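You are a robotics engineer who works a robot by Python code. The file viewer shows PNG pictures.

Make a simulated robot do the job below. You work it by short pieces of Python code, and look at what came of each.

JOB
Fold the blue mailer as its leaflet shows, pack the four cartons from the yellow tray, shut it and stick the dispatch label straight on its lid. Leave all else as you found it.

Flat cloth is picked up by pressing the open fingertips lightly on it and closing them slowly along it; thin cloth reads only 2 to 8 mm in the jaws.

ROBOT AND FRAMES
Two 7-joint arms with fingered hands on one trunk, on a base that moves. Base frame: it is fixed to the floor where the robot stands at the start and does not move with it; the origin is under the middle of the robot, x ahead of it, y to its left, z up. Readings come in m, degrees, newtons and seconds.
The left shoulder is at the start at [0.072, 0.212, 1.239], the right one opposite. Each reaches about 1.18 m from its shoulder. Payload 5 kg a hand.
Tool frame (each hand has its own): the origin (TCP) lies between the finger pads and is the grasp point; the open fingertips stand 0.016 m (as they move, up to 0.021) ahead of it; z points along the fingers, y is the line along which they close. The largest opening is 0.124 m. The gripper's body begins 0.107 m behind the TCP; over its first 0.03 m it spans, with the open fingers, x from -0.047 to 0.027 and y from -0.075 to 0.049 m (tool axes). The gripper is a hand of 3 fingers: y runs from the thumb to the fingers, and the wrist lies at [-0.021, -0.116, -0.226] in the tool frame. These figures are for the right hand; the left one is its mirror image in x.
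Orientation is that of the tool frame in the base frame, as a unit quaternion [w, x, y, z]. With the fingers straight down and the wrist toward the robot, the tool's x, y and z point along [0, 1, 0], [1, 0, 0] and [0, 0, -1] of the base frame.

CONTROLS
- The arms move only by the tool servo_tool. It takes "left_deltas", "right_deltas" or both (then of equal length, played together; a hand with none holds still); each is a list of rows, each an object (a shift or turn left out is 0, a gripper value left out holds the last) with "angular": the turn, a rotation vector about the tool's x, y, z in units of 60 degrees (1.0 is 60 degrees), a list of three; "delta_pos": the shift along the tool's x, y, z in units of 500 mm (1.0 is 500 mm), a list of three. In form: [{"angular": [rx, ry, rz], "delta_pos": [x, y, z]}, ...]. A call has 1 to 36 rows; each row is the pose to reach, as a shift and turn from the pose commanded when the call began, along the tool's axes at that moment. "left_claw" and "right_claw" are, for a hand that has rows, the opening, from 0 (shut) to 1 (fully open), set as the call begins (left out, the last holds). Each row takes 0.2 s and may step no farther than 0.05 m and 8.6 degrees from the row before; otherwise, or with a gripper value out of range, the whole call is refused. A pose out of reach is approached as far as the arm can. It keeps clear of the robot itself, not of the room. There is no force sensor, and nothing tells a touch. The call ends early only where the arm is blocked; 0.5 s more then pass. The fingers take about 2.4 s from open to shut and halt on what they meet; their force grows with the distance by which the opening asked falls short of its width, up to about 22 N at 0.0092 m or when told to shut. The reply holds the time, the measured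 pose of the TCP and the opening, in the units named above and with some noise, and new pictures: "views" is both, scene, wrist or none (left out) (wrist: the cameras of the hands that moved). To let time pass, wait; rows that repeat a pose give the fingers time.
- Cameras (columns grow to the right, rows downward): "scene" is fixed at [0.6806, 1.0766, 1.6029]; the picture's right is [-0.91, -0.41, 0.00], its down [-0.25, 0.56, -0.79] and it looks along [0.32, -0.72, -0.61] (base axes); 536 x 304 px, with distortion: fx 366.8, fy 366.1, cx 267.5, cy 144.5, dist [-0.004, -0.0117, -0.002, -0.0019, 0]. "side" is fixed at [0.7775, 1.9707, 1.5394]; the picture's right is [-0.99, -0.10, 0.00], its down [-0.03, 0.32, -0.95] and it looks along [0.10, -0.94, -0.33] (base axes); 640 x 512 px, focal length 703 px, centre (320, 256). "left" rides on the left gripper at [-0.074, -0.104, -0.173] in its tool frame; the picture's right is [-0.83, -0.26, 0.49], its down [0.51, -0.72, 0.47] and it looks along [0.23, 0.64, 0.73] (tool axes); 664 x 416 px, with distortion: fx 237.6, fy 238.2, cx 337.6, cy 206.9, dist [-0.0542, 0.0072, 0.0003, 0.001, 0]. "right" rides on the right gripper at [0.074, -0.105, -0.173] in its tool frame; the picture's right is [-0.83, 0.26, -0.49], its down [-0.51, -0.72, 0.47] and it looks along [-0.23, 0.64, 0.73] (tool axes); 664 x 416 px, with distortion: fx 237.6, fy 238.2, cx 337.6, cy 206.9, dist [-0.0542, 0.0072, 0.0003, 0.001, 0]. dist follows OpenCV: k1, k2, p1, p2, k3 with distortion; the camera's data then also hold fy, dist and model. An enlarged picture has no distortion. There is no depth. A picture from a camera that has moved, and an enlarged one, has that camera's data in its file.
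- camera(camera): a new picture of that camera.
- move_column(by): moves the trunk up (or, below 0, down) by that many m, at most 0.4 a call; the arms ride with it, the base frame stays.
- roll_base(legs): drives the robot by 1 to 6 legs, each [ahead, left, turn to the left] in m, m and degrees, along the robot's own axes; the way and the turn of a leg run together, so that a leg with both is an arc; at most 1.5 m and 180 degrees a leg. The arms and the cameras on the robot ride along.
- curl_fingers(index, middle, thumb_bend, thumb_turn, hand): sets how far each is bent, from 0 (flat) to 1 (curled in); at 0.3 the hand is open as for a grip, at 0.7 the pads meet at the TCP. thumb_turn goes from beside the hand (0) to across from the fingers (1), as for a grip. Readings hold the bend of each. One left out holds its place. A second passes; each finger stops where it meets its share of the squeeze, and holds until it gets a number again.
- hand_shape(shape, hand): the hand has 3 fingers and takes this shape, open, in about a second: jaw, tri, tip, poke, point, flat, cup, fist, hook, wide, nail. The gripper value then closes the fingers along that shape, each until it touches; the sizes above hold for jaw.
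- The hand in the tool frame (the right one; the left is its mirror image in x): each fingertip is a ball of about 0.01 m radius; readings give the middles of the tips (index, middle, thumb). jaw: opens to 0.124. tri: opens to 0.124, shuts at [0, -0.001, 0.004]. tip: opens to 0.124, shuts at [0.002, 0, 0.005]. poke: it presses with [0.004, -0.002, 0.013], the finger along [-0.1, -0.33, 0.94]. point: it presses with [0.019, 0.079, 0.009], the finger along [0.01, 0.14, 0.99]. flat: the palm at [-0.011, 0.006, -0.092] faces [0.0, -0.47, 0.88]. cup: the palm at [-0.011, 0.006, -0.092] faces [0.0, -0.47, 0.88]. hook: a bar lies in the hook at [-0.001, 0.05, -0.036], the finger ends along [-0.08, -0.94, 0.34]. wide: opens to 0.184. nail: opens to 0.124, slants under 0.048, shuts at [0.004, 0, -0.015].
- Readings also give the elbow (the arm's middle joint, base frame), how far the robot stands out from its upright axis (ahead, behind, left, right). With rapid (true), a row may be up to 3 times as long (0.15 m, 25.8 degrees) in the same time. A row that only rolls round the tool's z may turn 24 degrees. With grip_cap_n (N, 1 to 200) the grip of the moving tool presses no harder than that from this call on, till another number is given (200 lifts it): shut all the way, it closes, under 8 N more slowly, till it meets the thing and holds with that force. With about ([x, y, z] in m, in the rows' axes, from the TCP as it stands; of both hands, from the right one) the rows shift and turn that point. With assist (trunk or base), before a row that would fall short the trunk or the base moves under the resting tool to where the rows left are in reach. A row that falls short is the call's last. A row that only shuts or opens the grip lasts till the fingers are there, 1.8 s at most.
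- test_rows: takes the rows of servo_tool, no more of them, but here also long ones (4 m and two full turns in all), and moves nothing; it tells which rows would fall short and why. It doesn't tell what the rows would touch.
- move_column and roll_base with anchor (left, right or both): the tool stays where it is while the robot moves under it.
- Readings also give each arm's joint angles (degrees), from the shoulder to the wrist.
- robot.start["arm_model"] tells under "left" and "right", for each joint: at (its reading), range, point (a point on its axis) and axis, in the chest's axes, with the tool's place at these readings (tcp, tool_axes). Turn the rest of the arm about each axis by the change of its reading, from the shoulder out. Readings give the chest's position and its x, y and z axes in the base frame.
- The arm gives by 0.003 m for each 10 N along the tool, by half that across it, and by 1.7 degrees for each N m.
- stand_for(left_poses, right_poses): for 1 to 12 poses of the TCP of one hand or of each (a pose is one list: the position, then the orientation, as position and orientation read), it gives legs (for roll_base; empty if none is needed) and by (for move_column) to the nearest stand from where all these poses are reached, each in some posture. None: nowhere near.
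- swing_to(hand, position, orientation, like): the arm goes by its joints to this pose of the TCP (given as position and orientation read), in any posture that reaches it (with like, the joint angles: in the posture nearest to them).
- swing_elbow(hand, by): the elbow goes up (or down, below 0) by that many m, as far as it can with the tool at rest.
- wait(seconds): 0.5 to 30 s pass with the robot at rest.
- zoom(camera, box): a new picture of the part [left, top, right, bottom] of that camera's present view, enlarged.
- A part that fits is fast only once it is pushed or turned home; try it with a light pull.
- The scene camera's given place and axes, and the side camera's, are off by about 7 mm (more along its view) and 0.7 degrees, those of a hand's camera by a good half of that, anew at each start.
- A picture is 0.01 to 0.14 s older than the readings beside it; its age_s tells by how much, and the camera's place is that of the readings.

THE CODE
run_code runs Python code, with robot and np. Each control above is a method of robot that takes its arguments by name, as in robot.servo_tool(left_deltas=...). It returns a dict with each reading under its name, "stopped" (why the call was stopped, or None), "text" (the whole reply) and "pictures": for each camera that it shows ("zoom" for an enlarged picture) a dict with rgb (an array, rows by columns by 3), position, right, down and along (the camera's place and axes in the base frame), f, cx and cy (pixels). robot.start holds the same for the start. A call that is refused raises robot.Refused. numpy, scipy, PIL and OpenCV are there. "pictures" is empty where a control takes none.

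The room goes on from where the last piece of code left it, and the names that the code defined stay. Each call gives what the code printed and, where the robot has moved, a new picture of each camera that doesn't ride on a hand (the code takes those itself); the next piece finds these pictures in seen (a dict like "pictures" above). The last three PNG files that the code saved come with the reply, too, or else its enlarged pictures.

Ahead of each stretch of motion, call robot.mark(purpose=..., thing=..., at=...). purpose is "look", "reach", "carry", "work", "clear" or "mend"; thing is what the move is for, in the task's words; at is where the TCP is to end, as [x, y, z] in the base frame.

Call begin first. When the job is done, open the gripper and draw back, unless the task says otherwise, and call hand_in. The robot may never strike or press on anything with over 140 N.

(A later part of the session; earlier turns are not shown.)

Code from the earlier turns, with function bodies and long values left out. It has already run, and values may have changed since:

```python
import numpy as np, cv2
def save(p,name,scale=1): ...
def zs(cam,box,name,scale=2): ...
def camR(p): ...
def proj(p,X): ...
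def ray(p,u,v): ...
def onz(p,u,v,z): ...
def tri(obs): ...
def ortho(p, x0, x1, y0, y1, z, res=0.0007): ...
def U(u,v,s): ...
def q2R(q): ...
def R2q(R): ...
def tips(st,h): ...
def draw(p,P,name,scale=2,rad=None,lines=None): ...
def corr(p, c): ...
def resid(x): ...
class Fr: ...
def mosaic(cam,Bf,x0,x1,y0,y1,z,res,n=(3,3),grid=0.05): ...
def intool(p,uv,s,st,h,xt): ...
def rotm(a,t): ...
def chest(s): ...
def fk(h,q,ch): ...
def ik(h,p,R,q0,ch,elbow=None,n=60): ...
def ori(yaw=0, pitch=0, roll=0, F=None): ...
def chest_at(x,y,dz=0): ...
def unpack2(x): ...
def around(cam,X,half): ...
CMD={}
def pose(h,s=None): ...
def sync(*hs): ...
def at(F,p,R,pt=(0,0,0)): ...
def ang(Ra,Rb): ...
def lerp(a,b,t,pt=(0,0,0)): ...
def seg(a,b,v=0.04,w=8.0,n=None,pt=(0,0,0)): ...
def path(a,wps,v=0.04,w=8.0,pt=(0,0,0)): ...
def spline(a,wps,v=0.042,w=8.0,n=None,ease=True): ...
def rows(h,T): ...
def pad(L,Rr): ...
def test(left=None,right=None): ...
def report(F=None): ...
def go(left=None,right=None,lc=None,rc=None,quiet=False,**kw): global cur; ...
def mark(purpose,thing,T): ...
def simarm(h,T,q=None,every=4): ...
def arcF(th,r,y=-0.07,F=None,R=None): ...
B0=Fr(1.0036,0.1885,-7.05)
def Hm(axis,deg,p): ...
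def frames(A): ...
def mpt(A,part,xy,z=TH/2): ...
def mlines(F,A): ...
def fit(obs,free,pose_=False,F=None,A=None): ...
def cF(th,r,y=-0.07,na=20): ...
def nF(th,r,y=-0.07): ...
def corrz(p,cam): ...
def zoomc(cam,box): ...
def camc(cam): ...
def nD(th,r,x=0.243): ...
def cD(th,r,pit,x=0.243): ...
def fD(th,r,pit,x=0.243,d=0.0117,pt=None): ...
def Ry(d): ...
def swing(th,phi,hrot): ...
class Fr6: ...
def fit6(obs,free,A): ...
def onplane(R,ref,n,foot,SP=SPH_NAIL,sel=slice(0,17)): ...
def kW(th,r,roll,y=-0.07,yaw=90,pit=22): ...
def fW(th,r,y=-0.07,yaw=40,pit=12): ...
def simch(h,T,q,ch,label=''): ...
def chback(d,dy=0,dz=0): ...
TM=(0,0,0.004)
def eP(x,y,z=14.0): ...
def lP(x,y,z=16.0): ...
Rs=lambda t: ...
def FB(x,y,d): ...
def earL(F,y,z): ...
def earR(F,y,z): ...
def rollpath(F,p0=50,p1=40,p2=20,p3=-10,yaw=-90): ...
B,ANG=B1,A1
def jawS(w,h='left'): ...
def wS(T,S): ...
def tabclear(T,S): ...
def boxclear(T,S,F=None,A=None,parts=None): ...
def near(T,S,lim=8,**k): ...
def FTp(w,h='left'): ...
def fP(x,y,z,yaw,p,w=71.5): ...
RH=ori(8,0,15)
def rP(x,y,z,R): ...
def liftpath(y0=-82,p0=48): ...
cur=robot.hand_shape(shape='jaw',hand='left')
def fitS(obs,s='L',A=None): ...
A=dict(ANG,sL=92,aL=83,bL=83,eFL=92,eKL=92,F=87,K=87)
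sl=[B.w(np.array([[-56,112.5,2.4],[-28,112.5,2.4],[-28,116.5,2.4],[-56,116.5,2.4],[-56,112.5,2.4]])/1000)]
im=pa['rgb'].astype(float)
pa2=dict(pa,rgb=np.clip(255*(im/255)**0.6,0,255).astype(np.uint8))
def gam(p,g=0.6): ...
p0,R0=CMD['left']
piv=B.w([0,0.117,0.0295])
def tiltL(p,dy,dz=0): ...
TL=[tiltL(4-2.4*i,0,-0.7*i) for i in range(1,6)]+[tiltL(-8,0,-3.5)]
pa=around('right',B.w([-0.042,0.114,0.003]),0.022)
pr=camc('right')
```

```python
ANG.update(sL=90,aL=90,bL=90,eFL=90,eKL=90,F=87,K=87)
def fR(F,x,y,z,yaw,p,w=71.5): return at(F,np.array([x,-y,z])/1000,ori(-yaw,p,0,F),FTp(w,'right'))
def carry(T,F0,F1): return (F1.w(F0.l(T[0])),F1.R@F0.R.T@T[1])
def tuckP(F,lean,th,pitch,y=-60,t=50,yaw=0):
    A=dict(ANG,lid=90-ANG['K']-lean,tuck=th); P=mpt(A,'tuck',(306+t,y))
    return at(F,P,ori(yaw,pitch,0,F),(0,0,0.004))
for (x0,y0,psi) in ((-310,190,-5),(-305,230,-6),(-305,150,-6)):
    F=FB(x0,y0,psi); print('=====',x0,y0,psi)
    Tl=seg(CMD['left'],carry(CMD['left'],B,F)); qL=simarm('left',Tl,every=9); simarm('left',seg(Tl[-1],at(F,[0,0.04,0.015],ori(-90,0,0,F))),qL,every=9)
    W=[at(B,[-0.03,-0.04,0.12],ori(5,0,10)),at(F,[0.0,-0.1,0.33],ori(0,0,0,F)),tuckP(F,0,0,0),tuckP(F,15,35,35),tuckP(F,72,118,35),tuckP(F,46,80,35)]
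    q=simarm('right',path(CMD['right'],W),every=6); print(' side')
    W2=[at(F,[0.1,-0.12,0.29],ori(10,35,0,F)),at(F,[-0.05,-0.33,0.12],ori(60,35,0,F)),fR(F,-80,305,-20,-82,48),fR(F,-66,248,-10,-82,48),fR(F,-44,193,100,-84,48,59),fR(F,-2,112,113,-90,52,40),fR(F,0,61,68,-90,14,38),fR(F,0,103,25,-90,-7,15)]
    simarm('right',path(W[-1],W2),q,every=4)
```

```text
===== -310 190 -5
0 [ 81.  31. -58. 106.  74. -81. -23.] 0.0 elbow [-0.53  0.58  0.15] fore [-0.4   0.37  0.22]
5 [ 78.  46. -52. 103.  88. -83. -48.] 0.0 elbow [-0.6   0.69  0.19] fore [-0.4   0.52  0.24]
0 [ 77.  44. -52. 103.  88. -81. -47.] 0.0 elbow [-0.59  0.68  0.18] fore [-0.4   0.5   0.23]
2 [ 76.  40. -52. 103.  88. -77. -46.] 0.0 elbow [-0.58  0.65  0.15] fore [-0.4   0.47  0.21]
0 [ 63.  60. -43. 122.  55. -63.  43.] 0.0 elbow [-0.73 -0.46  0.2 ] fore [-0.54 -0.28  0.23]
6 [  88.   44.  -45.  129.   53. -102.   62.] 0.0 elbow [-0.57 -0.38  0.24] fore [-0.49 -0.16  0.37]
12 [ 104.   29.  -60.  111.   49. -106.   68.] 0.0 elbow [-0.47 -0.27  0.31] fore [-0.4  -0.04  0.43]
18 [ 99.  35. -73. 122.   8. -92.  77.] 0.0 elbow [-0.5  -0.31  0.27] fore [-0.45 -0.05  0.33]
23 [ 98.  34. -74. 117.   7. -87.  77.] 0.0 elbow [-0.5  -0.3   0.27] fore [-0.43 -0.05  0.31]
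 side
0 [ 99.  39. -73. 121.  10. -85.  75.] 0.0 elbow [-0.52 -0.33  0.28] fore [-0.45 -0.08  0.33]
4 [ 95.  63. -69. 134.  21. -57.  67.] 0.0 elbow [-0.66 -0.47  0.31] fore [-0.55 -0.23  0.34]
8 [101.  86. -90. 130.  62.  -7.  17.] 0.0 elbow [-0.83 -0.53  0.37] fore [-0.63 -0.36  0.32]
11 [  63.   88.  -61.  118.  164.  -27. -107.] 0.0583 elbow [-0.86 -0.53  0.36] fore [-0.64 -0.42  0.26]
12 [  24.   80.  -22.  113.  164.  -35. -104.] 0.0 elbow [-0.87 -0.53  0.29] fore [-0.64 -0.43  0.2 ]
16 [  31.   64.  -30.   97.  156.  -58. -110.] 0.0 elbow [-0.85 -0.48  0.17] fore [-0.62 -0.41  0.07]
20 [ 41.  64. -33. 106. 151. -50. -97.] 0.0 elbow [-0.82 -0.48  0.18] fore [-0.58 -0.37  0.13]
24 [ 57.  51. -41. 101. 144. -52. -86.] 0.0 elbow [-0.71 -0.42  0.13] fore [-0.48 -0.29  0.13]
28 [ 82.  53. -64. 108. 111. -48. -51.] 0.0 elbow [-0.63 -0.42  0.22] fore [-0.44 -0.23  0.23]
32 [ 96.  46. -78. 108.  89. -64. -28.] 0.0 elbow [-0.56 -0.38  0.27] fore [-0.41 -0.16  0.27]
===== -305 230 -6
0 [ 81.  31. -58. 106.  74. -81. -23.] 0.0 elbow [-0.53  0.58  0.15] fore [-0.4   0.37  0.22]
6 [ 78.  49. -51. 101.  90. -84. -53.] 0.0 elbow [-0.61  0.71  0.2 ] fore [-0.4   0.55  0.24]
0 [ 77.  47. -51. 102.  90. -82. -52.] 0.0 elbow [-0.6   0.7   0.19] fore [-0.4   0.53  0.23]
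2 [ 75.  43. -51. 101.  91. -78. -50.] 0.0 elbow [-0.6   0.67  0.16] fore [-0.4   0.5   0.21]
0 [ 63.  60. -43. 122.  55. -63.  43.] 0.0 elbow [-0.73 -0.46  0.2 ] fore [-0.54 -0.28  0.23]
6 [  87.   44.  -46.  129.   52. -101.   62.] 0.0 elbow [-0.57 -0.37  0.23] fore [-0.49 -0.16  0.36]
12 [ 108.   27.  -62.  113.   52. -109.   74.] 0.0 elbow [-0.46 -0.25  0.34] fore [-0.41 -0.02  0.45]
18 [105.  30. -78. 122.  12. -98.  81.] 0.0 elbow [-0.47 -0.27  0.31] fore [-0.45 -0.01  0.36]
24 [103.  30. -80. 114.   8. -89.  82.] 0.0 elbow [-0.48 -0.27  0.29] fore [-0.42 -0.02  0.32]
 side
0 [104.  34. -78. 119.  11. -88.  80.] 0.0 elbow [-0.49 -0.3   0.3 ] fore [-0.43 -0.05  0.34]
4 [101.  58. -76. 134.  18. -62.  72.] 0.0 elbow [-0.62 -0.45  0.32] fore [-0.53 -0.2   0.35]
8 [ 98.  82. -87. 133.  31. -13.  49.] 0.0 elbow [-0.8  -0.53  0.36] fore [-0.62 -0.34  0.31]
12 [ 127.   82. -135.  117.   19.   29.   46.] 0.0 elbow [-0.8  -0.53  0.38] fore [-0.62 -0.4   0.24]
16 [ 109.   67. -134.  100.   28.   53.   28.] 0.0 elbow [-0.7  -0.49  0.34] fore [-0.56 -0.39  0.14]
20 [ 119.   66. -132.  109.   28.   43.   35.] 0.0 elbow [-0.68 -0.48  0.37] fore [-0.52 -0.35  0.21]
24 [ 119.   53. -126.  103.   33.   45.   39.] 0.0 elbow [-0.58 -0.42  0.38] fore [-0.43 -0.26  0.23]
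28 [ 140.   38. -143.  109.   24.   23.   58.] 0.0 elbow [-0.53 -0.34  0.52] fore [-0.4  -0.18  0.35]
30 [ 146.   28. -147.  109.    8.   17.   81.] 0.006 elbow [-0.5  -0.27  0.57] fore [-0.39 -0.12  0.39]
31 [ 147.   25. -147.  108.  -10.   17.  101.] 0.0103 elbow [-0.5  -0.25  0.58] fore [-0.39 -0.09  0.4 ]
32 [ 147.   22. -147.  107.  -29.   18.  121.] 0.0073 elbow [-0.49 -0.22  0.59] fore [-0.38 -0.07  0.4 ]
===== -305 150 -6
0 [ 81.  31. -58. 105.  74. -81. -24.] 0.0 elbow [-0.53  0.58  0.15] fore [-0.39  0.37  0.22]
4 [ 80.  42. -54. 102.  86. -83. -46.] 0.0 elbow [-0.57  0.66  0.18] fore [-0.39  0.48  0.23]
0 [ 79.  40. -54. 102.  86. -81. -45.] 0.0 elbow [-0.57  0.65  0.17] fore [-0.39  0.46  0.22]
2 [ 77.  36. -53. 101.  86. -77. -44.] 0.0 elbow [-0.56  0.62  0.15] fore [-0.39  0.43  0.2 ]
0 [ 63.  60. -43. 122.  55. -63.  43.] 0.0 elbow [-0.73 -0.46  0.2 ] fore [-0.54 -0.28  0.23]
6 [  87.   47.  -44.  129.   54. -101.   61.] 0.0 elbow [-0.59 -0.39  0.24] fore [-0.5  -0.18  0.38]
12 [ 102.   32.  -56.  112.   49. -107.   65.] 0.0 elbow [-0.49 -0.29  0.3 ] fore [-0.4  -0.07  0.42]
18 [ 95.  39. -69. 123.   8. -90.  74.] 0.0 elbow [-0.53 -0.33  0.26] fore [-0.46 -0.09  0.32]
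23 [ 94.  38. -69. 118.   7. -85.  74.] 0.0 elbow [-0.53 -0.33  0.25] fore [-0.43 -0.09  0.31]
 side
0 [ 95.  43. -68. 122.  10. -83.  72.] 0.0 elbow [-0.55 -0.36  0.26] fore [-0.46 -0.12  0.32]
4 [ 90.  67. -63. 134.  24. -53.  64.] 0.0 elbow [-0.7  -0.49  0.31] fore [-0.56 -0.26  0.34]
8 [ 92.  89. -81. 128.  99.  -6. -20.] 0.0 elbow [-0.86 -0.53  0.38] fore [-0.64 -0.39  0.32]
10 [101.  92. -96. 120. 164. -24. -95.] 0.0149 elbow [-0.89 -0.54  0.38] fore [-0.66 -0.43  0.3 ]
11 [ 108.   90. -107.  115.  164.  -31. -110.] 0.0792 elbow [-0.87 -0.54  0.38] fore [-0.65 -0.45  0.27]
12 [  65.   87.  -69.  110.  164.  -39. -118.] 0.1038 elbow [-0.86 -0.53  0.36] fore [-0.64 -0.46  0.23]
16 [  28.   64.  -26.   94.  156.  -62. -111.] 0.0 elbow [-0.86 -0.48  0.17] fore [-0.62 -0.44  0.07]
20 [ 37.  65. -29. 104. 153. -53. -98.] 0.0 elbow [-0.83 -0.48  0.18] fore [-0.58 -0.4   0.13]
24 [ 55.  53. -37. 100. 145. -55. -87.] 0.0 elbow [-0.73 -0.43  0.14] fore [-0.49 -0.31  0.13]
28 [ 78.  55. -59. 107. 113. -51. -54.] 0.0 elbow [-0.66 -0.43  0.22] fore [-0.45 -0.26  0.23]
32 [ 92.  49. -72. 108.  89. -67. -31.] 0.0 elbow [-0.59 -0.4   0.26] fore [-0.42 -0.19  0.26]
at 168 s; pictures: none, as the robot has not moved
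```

```python
def swel(h,T,q,dz):
    ch=chest(cur); P=fk(h,q,ch)[2]; z=P[3][2]+dz
    for k in range(30):
        q,e,P=ik(h,*T,q,ch,elbow=P[3]+np.array([0,0,np.clip(z-P[3][2],-0.03,0.03)]),n=25)
    print('swung',q.round(0),B0.l(P[3]).round(2)); return q
for (x0,y0,psi) in ((-308,190,-5.5),):
  for dz in (-0.12,-0.2):
    F=FB(x0,y0,psi); print('=====',x0,y0,psi,dz)
    W=[at(B,[-0.03,-0.04,0.12],ori(5,0,10)),at(F,[0.0,-0.1,0.33],ori(0,0,0,F)),tuckP(F,0,0,0),tuckP(F,15,35,35),tuckP(F,72,118,35),tuckP(F,46,80,35)]
    q=swel('right',CMD['right'],np.array(cur['right_joint angles']),dz)
    q=simarm('right',path(CMD['right'],W),q,every=6); print(' side')
    W2=[at(F,[0.1,-0.12,0.29],ori(20,25,0,F)),at(F,[-0.0,-0.30,0.16],ori(70,15,0,F)),fR(F,-80,305,-20,-82,48),fR(F,-66,248,-10,-82,48),fR(F,-44,193,100,-84,48,59),fR(F,-2,112,113,-90,52,40),fR(F,0,61,68,-90,14,38),fR(F,0,103,25,-90,-7,15)]
    simarm('right',path(W[-1],W2),q,every=4)
print(' no swing')
q=simarm('right',path(CMD['right'],W),every=60); simarm('right',path(W[-1],W2),q,every=4)
```

```text
===== -308 190 -5.5 -0.12
swung [ 46.  43. -20. 118.  49. -74.  27.] [-0.75 -0.38  0.06]
0 [ 48.  45. -19. 122.  49. -79.  30.] 0.0 elbow [-0.74 -0.39  0.08] fore [-0.54 -0.25  0.19]
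6 [  77.   34.  -31.  129.   44. -114.   52.] 0.0 elbow [-0.56 -0.31  0.15] fore [-0.49 -0.13  0.34]
12 [ 104.   29.  -60.  111.   49. -106.   68.] 0.0 elbow [-0.47 -0.27  0.32] fore [-0.4  -0.04  0.43]
18 [ 99.  35. -74. 122.   8. -92.  78.] 0.0 elbow [-0.5  -0.31  0.27] fore [-0.45 -0.05  0.33]
23 [ 98.  34. -75. 116.   7. -87.  78.] 0.0 elbow [-0.5  -0.3   0.27] fore [-0.43 -0.05  0.31]
 side
0 [100.  40. -72. 121.  16. -82.  73.] 0.0 elbow [-0.52 -0.34  0.29] fore [-0.44 -0.09  0.34]
4 [102.  61. -68. 126.  52. -53.  42.] 0.0 elbow [-0.65 -0.46  0.34] fore [-0.51 -0.24  0.39]
8 [ 98.  75. -73. 119. 104. -41. -24.] 0.0 elbow [-0.75 -0.51  0.35] fore [-0.54 -0.35  0.36]
12 [ 78.  81. -71. 112. 148. -37. -84.] 0.0 elbow [-0.81 -0.52  0.33] fore [-0.58 -0.41  0.25]
16 [  34.   69.  -38.   95.  164.  -59. -117.] 0.0 elbow [-0.85 -0.49  0.2 ] fore [-0.62 -0.44  0.08]
20 [  43.   67.  -41.  104.  158.  -49. -106.] 0.0 elbow [-0.82 -0.49  0.2 ] fore [-0.58 -0.38  0.12]
24 [ 58.  58. -46. 104. 151. -48. -92.] 0.0 elbow [-0.74 -0.45  0.17] fore [-0.51 -0.32  0.15]
28 [ 81.  56. -66. 107. 124. -43. -63.] 0.0 elbow [-0.65 -0.44  0.23] fore [-0.45 -0.26  0.22]
32 [100.  49. -83. 109.  96. -55. -32.] 0.0 elbow [-0.57 -0.4   0.29] fore [-0.42 -0.18  0.28]
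33 [102.  47. -86. 108.  92. -59. -28.] 0.0 elbow [-0.55 -0.38  0.3 ] fore [-0.41 -0.16  0.28]
===== -308 190 -5.5 -0.2
swung [ 41.  27.  -6. 118.  42. -87.  14.] [-0.76 -0.27 -0.02]
0 [ 43.  28.  -5. 122.  42. -92.  17.] 0.0 elbow [-0.74 -0.28 -0.01] fore [-0.55 -0.2   0.15]
6 [  76.   32.  -29.  129.   43. -115.   50.] 0.0 elbow [-0.56 -0.3   0.14] fore [-0.49 -0.13  0.34]
12 [ 104.   29.  -60.  111.   49. -106.   68.] 0.0 elbow [-0.47 -0.27  0.32] fore [-0.4  -0.04  0.43]
18 [ 99.  35. -74. 122.   8. -92.  78.] 0.0 elbow [-0.5  -0.31  0.27] fore [-0.45 -0.05  0.33]
23 [ 98.  34. -75. 116.   7. -87.  78.] 0.0 elbow [-0.5  -0.3   0.27] fore [-0.43 -0.05  0.31]
 side
0 [100.  40. -72. 121.  16. -82.  73.] 0.0 elbow [-0.52 -0.34  0.29] fore [-0.44 -0.09  0.34]
4 [102.  61. -68. 126.  52. -53.  42.] 0.0 elbow [-0.65 -0.46  0.34] fore [-0.51 -0.24  0.39]
8 [ 98.  75. -73. 119. 104. -41. -24.] 0.0 elbow [-0.75 -0.51  0.35] fore [-0.54 -0.35  0.36]
12 [ 78.  81. -71. 112. 148. -37. -84.] 0.0 elbow [-0.81 -0.52  0.33] fore [-0.58 -0.41  0.25]
16 [  34.   69.  -38.   95.  164.  -59. -117.] 0.0 elbow [-0.85 -0.49  0.2 ] fore [-0.62 -0.44  0.08]
20 [  43.   67.  -41.  104.  158.  -49. -106.] 0.0 elbow [-0.82 -0.49  0.2 ] fore [-0.58 -0.38  0.12]
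24 [ 58.  58. -46. 104. 151. -48. -92.] 0.0 elbow [-0.74 -0.45  0.17] fore [-0.51 -0.32  0.15]
28 [ 81.  56. -66. 107. 124. -43. -63.] 0.0 elbow [-0.65 -0.44  0.23] fore [-0.45 -0.26  0.22]
32 [100.  49. -83. 109.  96. -55. -32.] 0.0 elbow [-0.57 -0.4   0.29] fore [-0.42 -0.18  0.28]
33 [102.  47. -86. 108.  92. -59. -28.] 0.0 elbow [-0.55 -0.38  0.3 ] fore [-0.41 -0.16  0.28]
 no swing
0 [ 63.  60. -43. 122.  55. -63.  43.] 0.0 elbow [-0.73 -0.46  0.2 ] fore [-0.54 -0.28  0.23]
23 [ 98.  34. -75. 116.   7. -87.  78.] 0.0 elbow [-0.5  -0.3   0.27] fore [-0.43 -0.05  0.31]
0 [100.  40. -72. 121.  16. -82.  73.] 0.0 elbow [-0.52 -0.34  0.29] fore [-0.44 -0.09  0.34]
4 [102.  61. -68. 126.  52. -53.  42.] 0.0 elbow [-0.65 -0.46  0.34] fore [-0.51 -0.24  0.39]
8 [ 98.  75. -73. 119. 104. -41. -24.] 0.0 elbow [-0.75 -0.51  0.35] fore [-0.54 -0.35  0.36]
12 [ 78.  81. -71. 112. 148. -37. -84.] 0.0 elbow [-0.81 -0.52  0.33] fore [-0.58 -0.41  0.25]
16 [  34.   69.  -38.   95.  164.  -59. -117.] 0.0 elbow [-0.85 -0.49  0.2 ] fore [-0.62 -0.44  0.08]
20 [  43.   67.  -41.  104.  158.  -49. -106.] 0.0 elbow [-0.82 -0.49  0.2 ] fore [-0.58 -0.38  0.12]
24 [ 58.  58. -46. 104. 151. -48. -92.] 0.0 elbow [-0.74 -0.45  0.17] fore [-0.51 -0.32  0.15]
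28 [ 81.  56. -66. 107. 124. -43. -63.] 0.0 elbow [-0.65 -0.44  0.23] fore [-0.45 -0.26  0.22]
32 [100.  49. -83. 109.  96. -55. -32.] 0.0 elbow [-0.57 -0.4   0.29] fore [-0.42 -0.18  0.28]
33 [102.  47. -86. 108.  92. -59. -28.] 0.0 elbow [-0.55 -0.38  0.3 ] fore [-0.41 -0.16  0.28]
at 168 s; pictures: none, as the robot has not moved
```

```python
F=FB(-308,190,-5.5)
p0,R0=CMD['right']
TR=[(p0+[0,0,0.012],R0),rP(-5,-32,45,RH),rP(-18,-36,85,ori(6,3,12)),rP(-30,-40,125,ori(4,6,8))]
mark('clear','blue mailer',TR); go(right=TR,quiet=True)
tgtL=carry(CMD['left'],B,F); tgtL=(tgtL[0]+[0,0,0.001],tgtL[1])
TL=spline(CMD['left'],[tgtL],n=10)
TR=spline(CMD['right'],[at(F,[-0.02,-0.07,0.29],ori(0,18,0,F))],n=10)
mark('carry','blue mailer',TL); go(left=TL,right=TR)
Bprev=B; B=F
pr=camc('right'); pl=camc('left'); ps=zoomc('scene',[270,70,480,300])
draw(pr,None,'a.png',2,lines=mlines(B,ANG)); draw(pl,None,'b.png',2,lines=mlines(B,ANG)); draw(ps,None,'c.png',2,lines=mlines(B,ANG))
```

```text
left tcp [ 42.8 341.5  33.4] err [1.  0.7 1.9] 0.3 gap 0.0111 [0.62, 0.62, 0.7, 1.0] q [ 78  46 -52 103  88 -83 -48] elbow(B0) [-0.59  0.69  0.19]
   tips [[30.7, 321.5, 26.1], [53.7, 315.0, 27.6], [42.8, 343.4, 30.5]] tool [[-8.1, 22.7, 4.3], [15.7, 24.6, 2.6], [-0.3, -1.4, 3.1]]
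right tcp [-12.3 148.4 292.1] err [-1.1 -1.1  2.1] 0.5 gap 0.0453 [0.54, 0.93, 0.55, 1.0] q [ 103   32  -64  135   35 -114   80] elbow(B0) [-0.48 -0.29  0.31]
   tips [[20.3, 142.5, 298.1], [-36.0, 140.5, 344.6], [-42.0, 153.3, 277.2]] tool [[0.3, 33.4, 4.7], [-12.5, -4.2, -56.6], [-0.6, -33.2, 4.7]]
t 172.4 chest [-0.909  0.154  0.401] stopped None
at 172 s; pictures: scene, side, a.png, b.png, c.png
```

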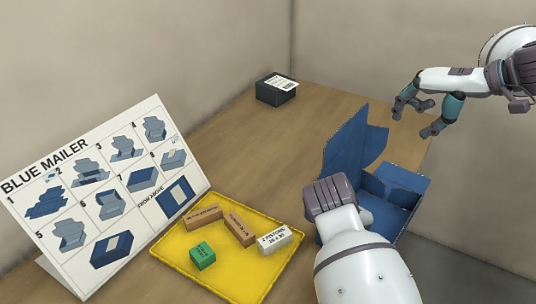

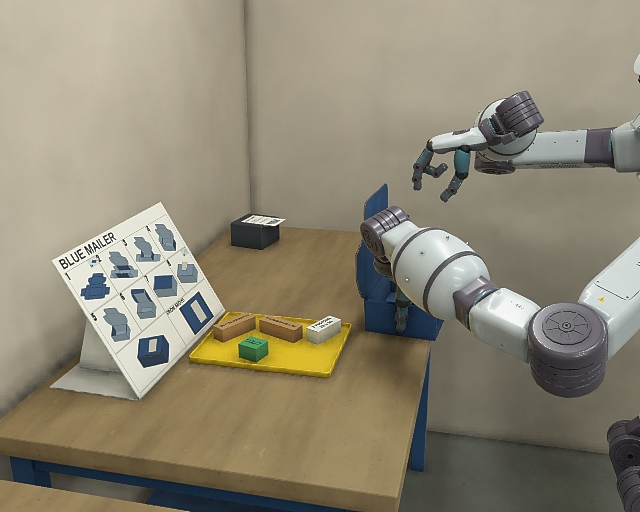

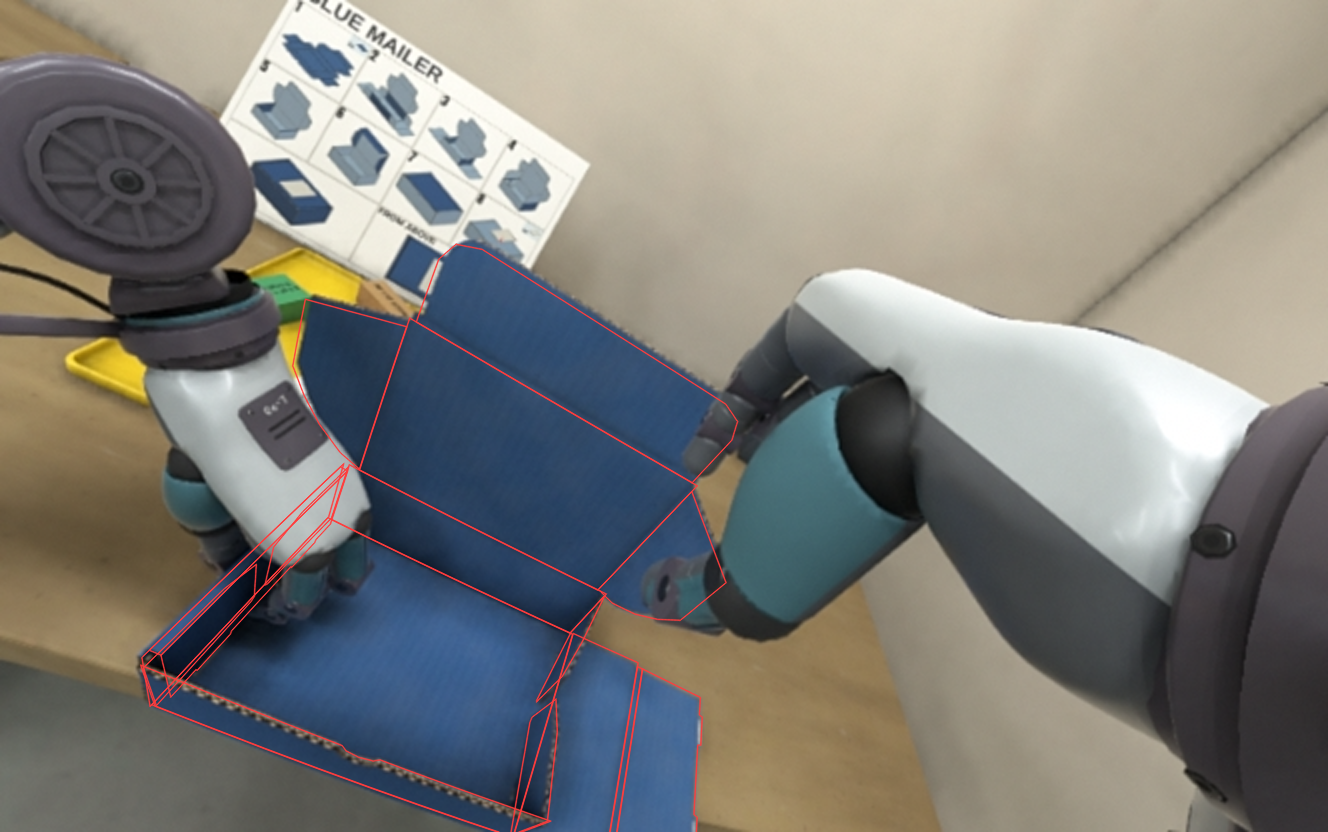

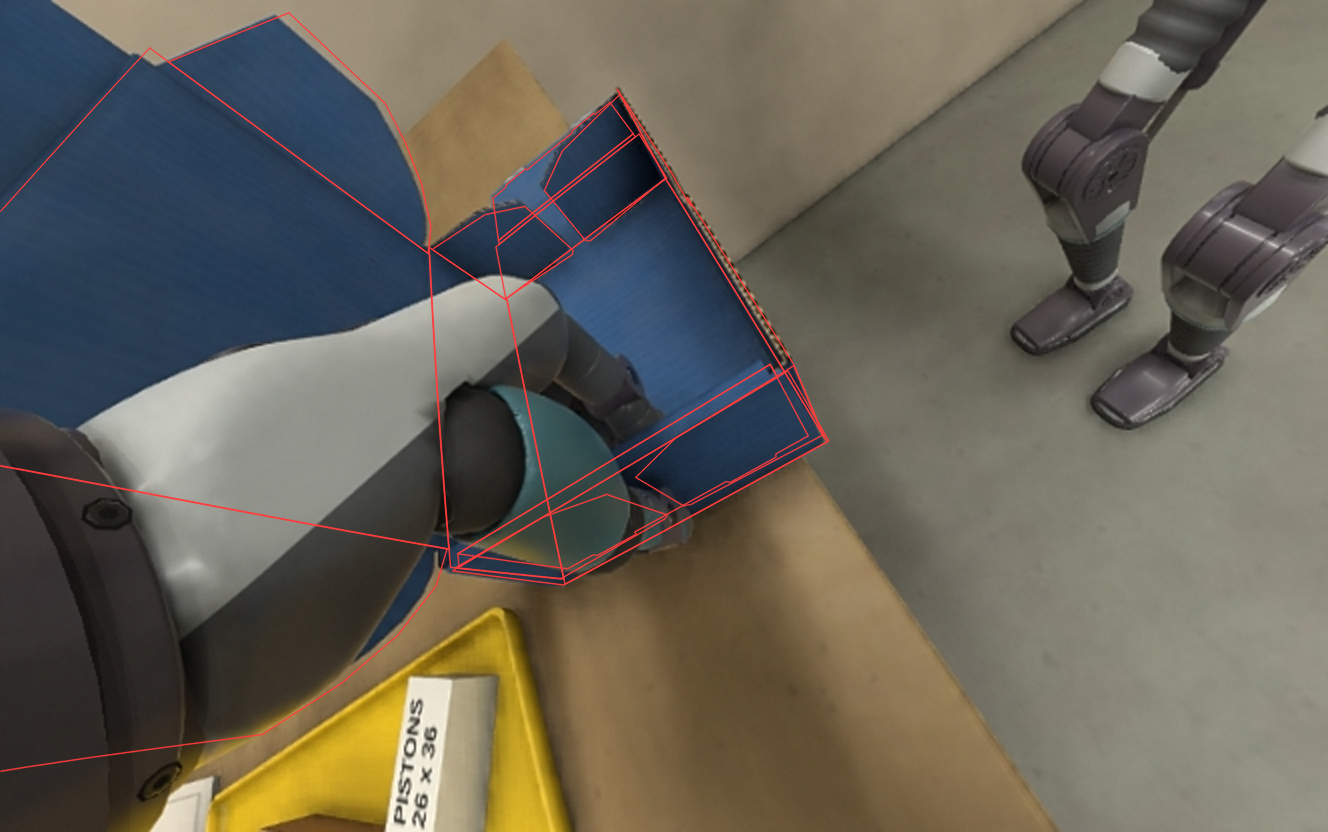

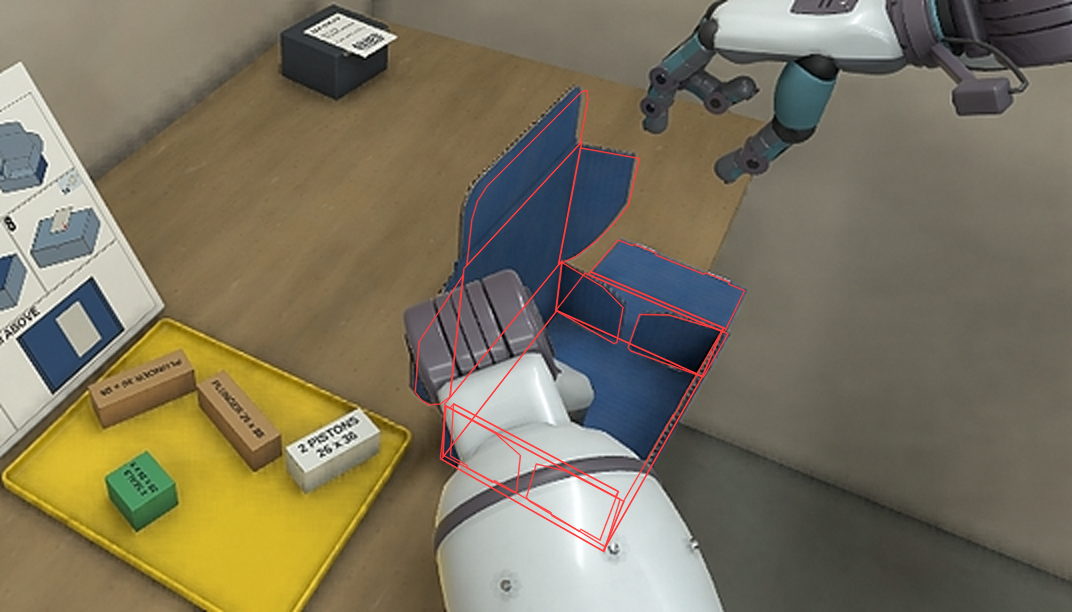

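```python
p0,R0=CMD['left']
RLh=ori(-90,0,0)
def lH(x,y,z,R=None): return at(B,np.array([x,y,z])/1000,RLh if R is None else R,TM)
TL=[(p0,R0),(p0-B.R@np.array([0,0.003,0]),R0),lH(-3,122,33,ori(-90,-6,0)),lH(-3,119,55,ori(-90,-3,0)),lH(-3,117,82),lH(-3,112,96)]
mark('clear','left wall of the mailer',TL); go(left=TL,lc=0.37)
pr=camc('right'); pa=around('right',B.w([0,0.114,0.02]),0.06)
draw(pr,None,'a.png',2,lines=mlines(B,ANG)); draw(gam(pa),None,'b.png',2)
```

```text
left tcp [ -2.9 114.  100.9] err [0.1 2.  0.9] 0.1 gap 0.0468 [0.55, 0.55, 0.55, 1.0] q [ 79  46 -47 104  96 -84 -48] elbow(B0) [-0.59  0.69  0.2 ]
   tips [[-11.3, 82.1, 96.2], [12.4, 80.8, 96.7], [-3.2, 146.8, 97.5]] tool [[-8.4, 31.9, 4.7], [15.3, 33.2, 4.2], [-0.4, -32.8, 3.4]]
right tcp [-20.5 -71.  292.1] err [-0.5 -1.   2.1] 0.3 gap 0.0453 [0.54, 0.93, 0.55, 1.0] q [ 103   32  -64  135   35 -114   80] elbow(B0) [-0.48 -0.29  0.31]
   tips [[12.7, -70.7, 298.0], [-42.1, -83.3, 344.6], [-50.6, -71.7, 277.3]] tool [[0.3, 33.4, 4.7], [-12.5, -4.2, -56.6], [-0.6, -33.2, 4.7]]
t 175.8 chest [-0.908  0.154  0.401] stopped None
at 176 s; pictures: scene, side, a.png, b.png
```

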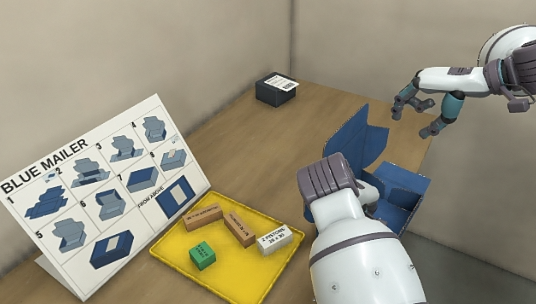

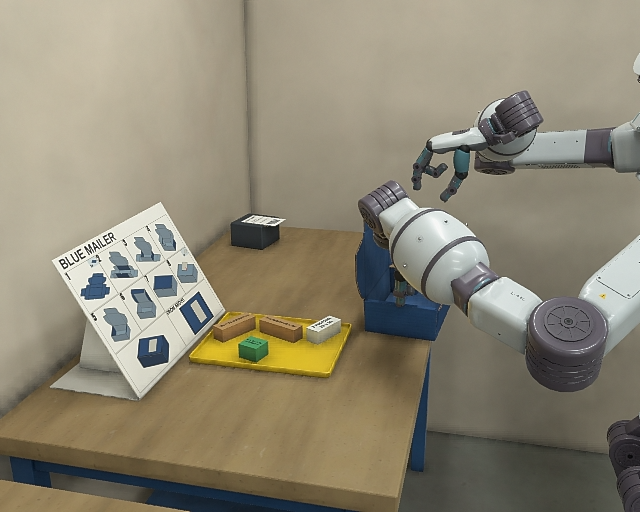

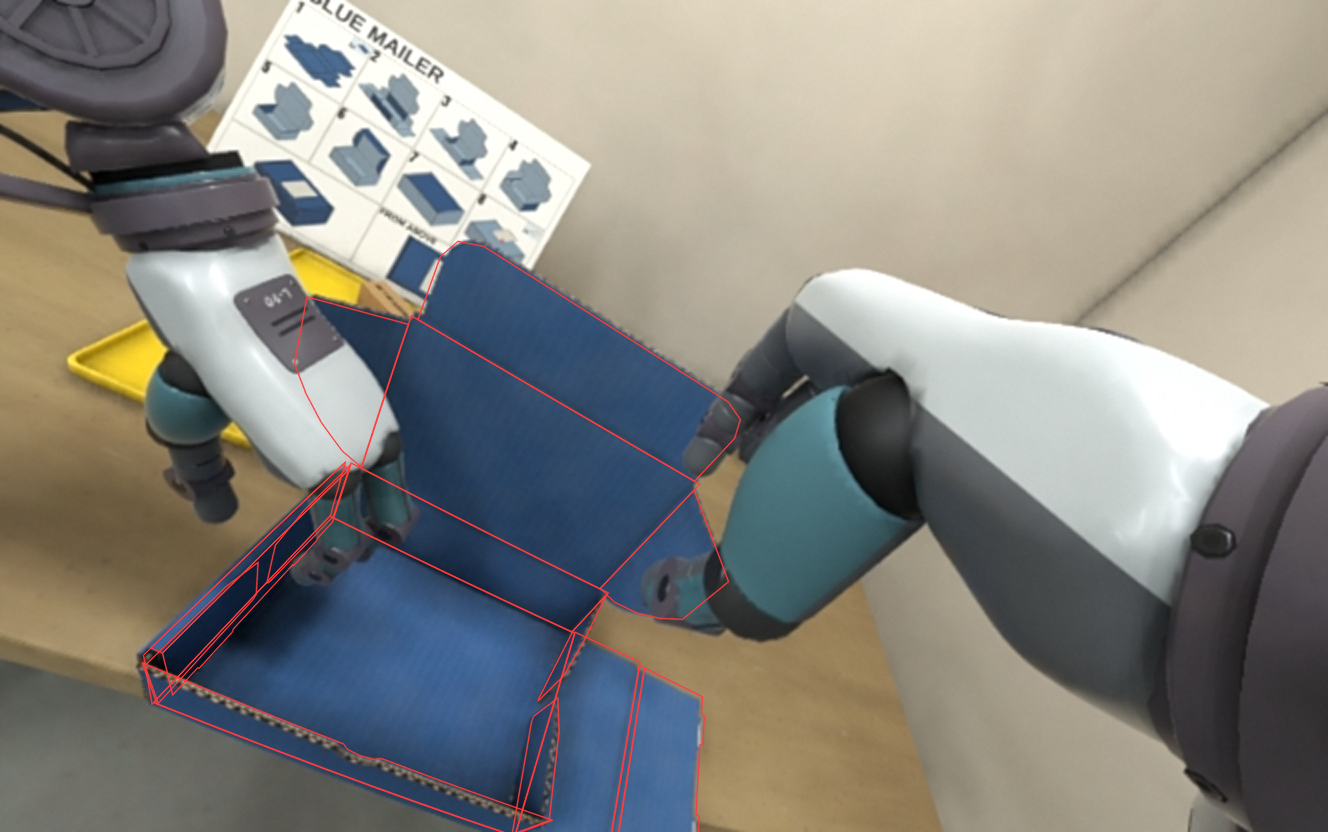

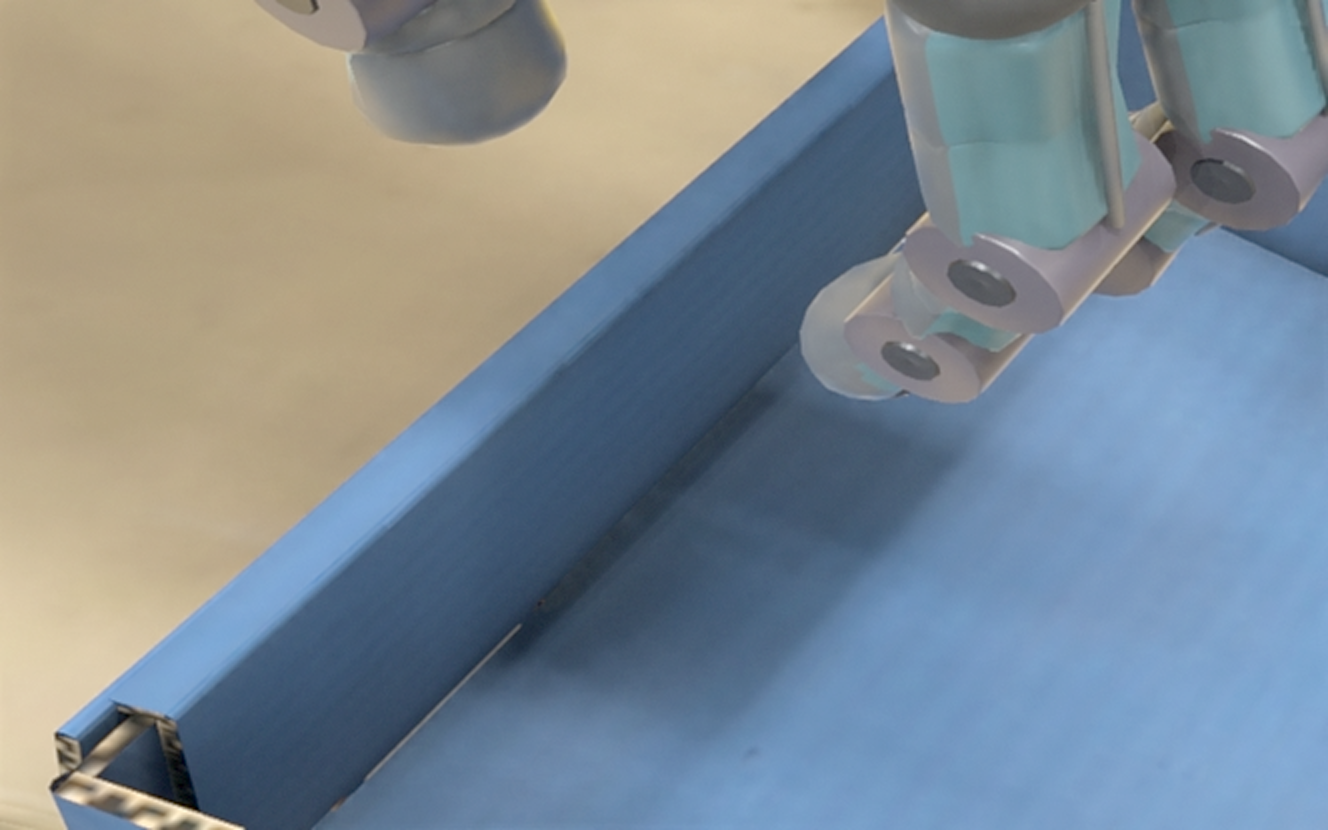

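```python
TL=spline(CMD['left'],[lH(0,70,93),lH(2,44,55),lH(2,42,18)],n=6)+[lH(2,42,10),lH(2,42,4.5)]
mark('work','hold the mailer down',TL); go(left=TL,quiet=True)
cur=robot.hand_shape(shape='jaw',hand='right'); report()
pr=camc('right'); pl=camc('left'); ps=zoomc('scene',[270,70,480,300]); pd=zoomc('side',[330,165,470,350])
draw(pr,None,'a.png',2,lines=mlines(B,ANG)); draw(pl,None,'b.png',2,lines=mlines(B,ANG)); draw(pd,None,'c.png',2,lines=mlines(B,ANG))
```

```text
left tcp [ 1.1 42.2 19.1] err [-0.9  0.2 10.6] 0.5 gap 0.0463 [0.56, 0.55, 0.56, 1.0] q [ 76  40 -52 102  88 -78 -46] elbow(B0) [-0.58  0.65  0.16]
   tips [[-6.6, 9.9, 15.1], [16.4, 9.0, 14.6], [0.9, 75.7, 15.6]] tool [[-7.7, 32.3, 3.8], [15.3, 33.2, 4.2], [-0.3, -33.5, 3.8]]
right tcp [-21.8 -69.5 293.3] err [-1.8  0.5  3.3] 0.4 gap 0.1142 [0.32, 0.33, 0.34, 0.98] q [ 103   32  -64  135   35 -114   80] elbow(B0) [-0.48 -0.29  0.31]
   tips [[44.2, -61.4, 309.9], [44.1, -84.1, 309.6], [-89.0, -70.2, 268.9]] tool [[7.9, 67.9, 5.0], [-14.8, 67.6, 5.3], [-0.5, -71.5, 2.0]]
t 178.7 chest [-0.908  0.155  0.4  ] stopped None
at 179 s; pictures: scene, side, a.png, b.png, c.png
```

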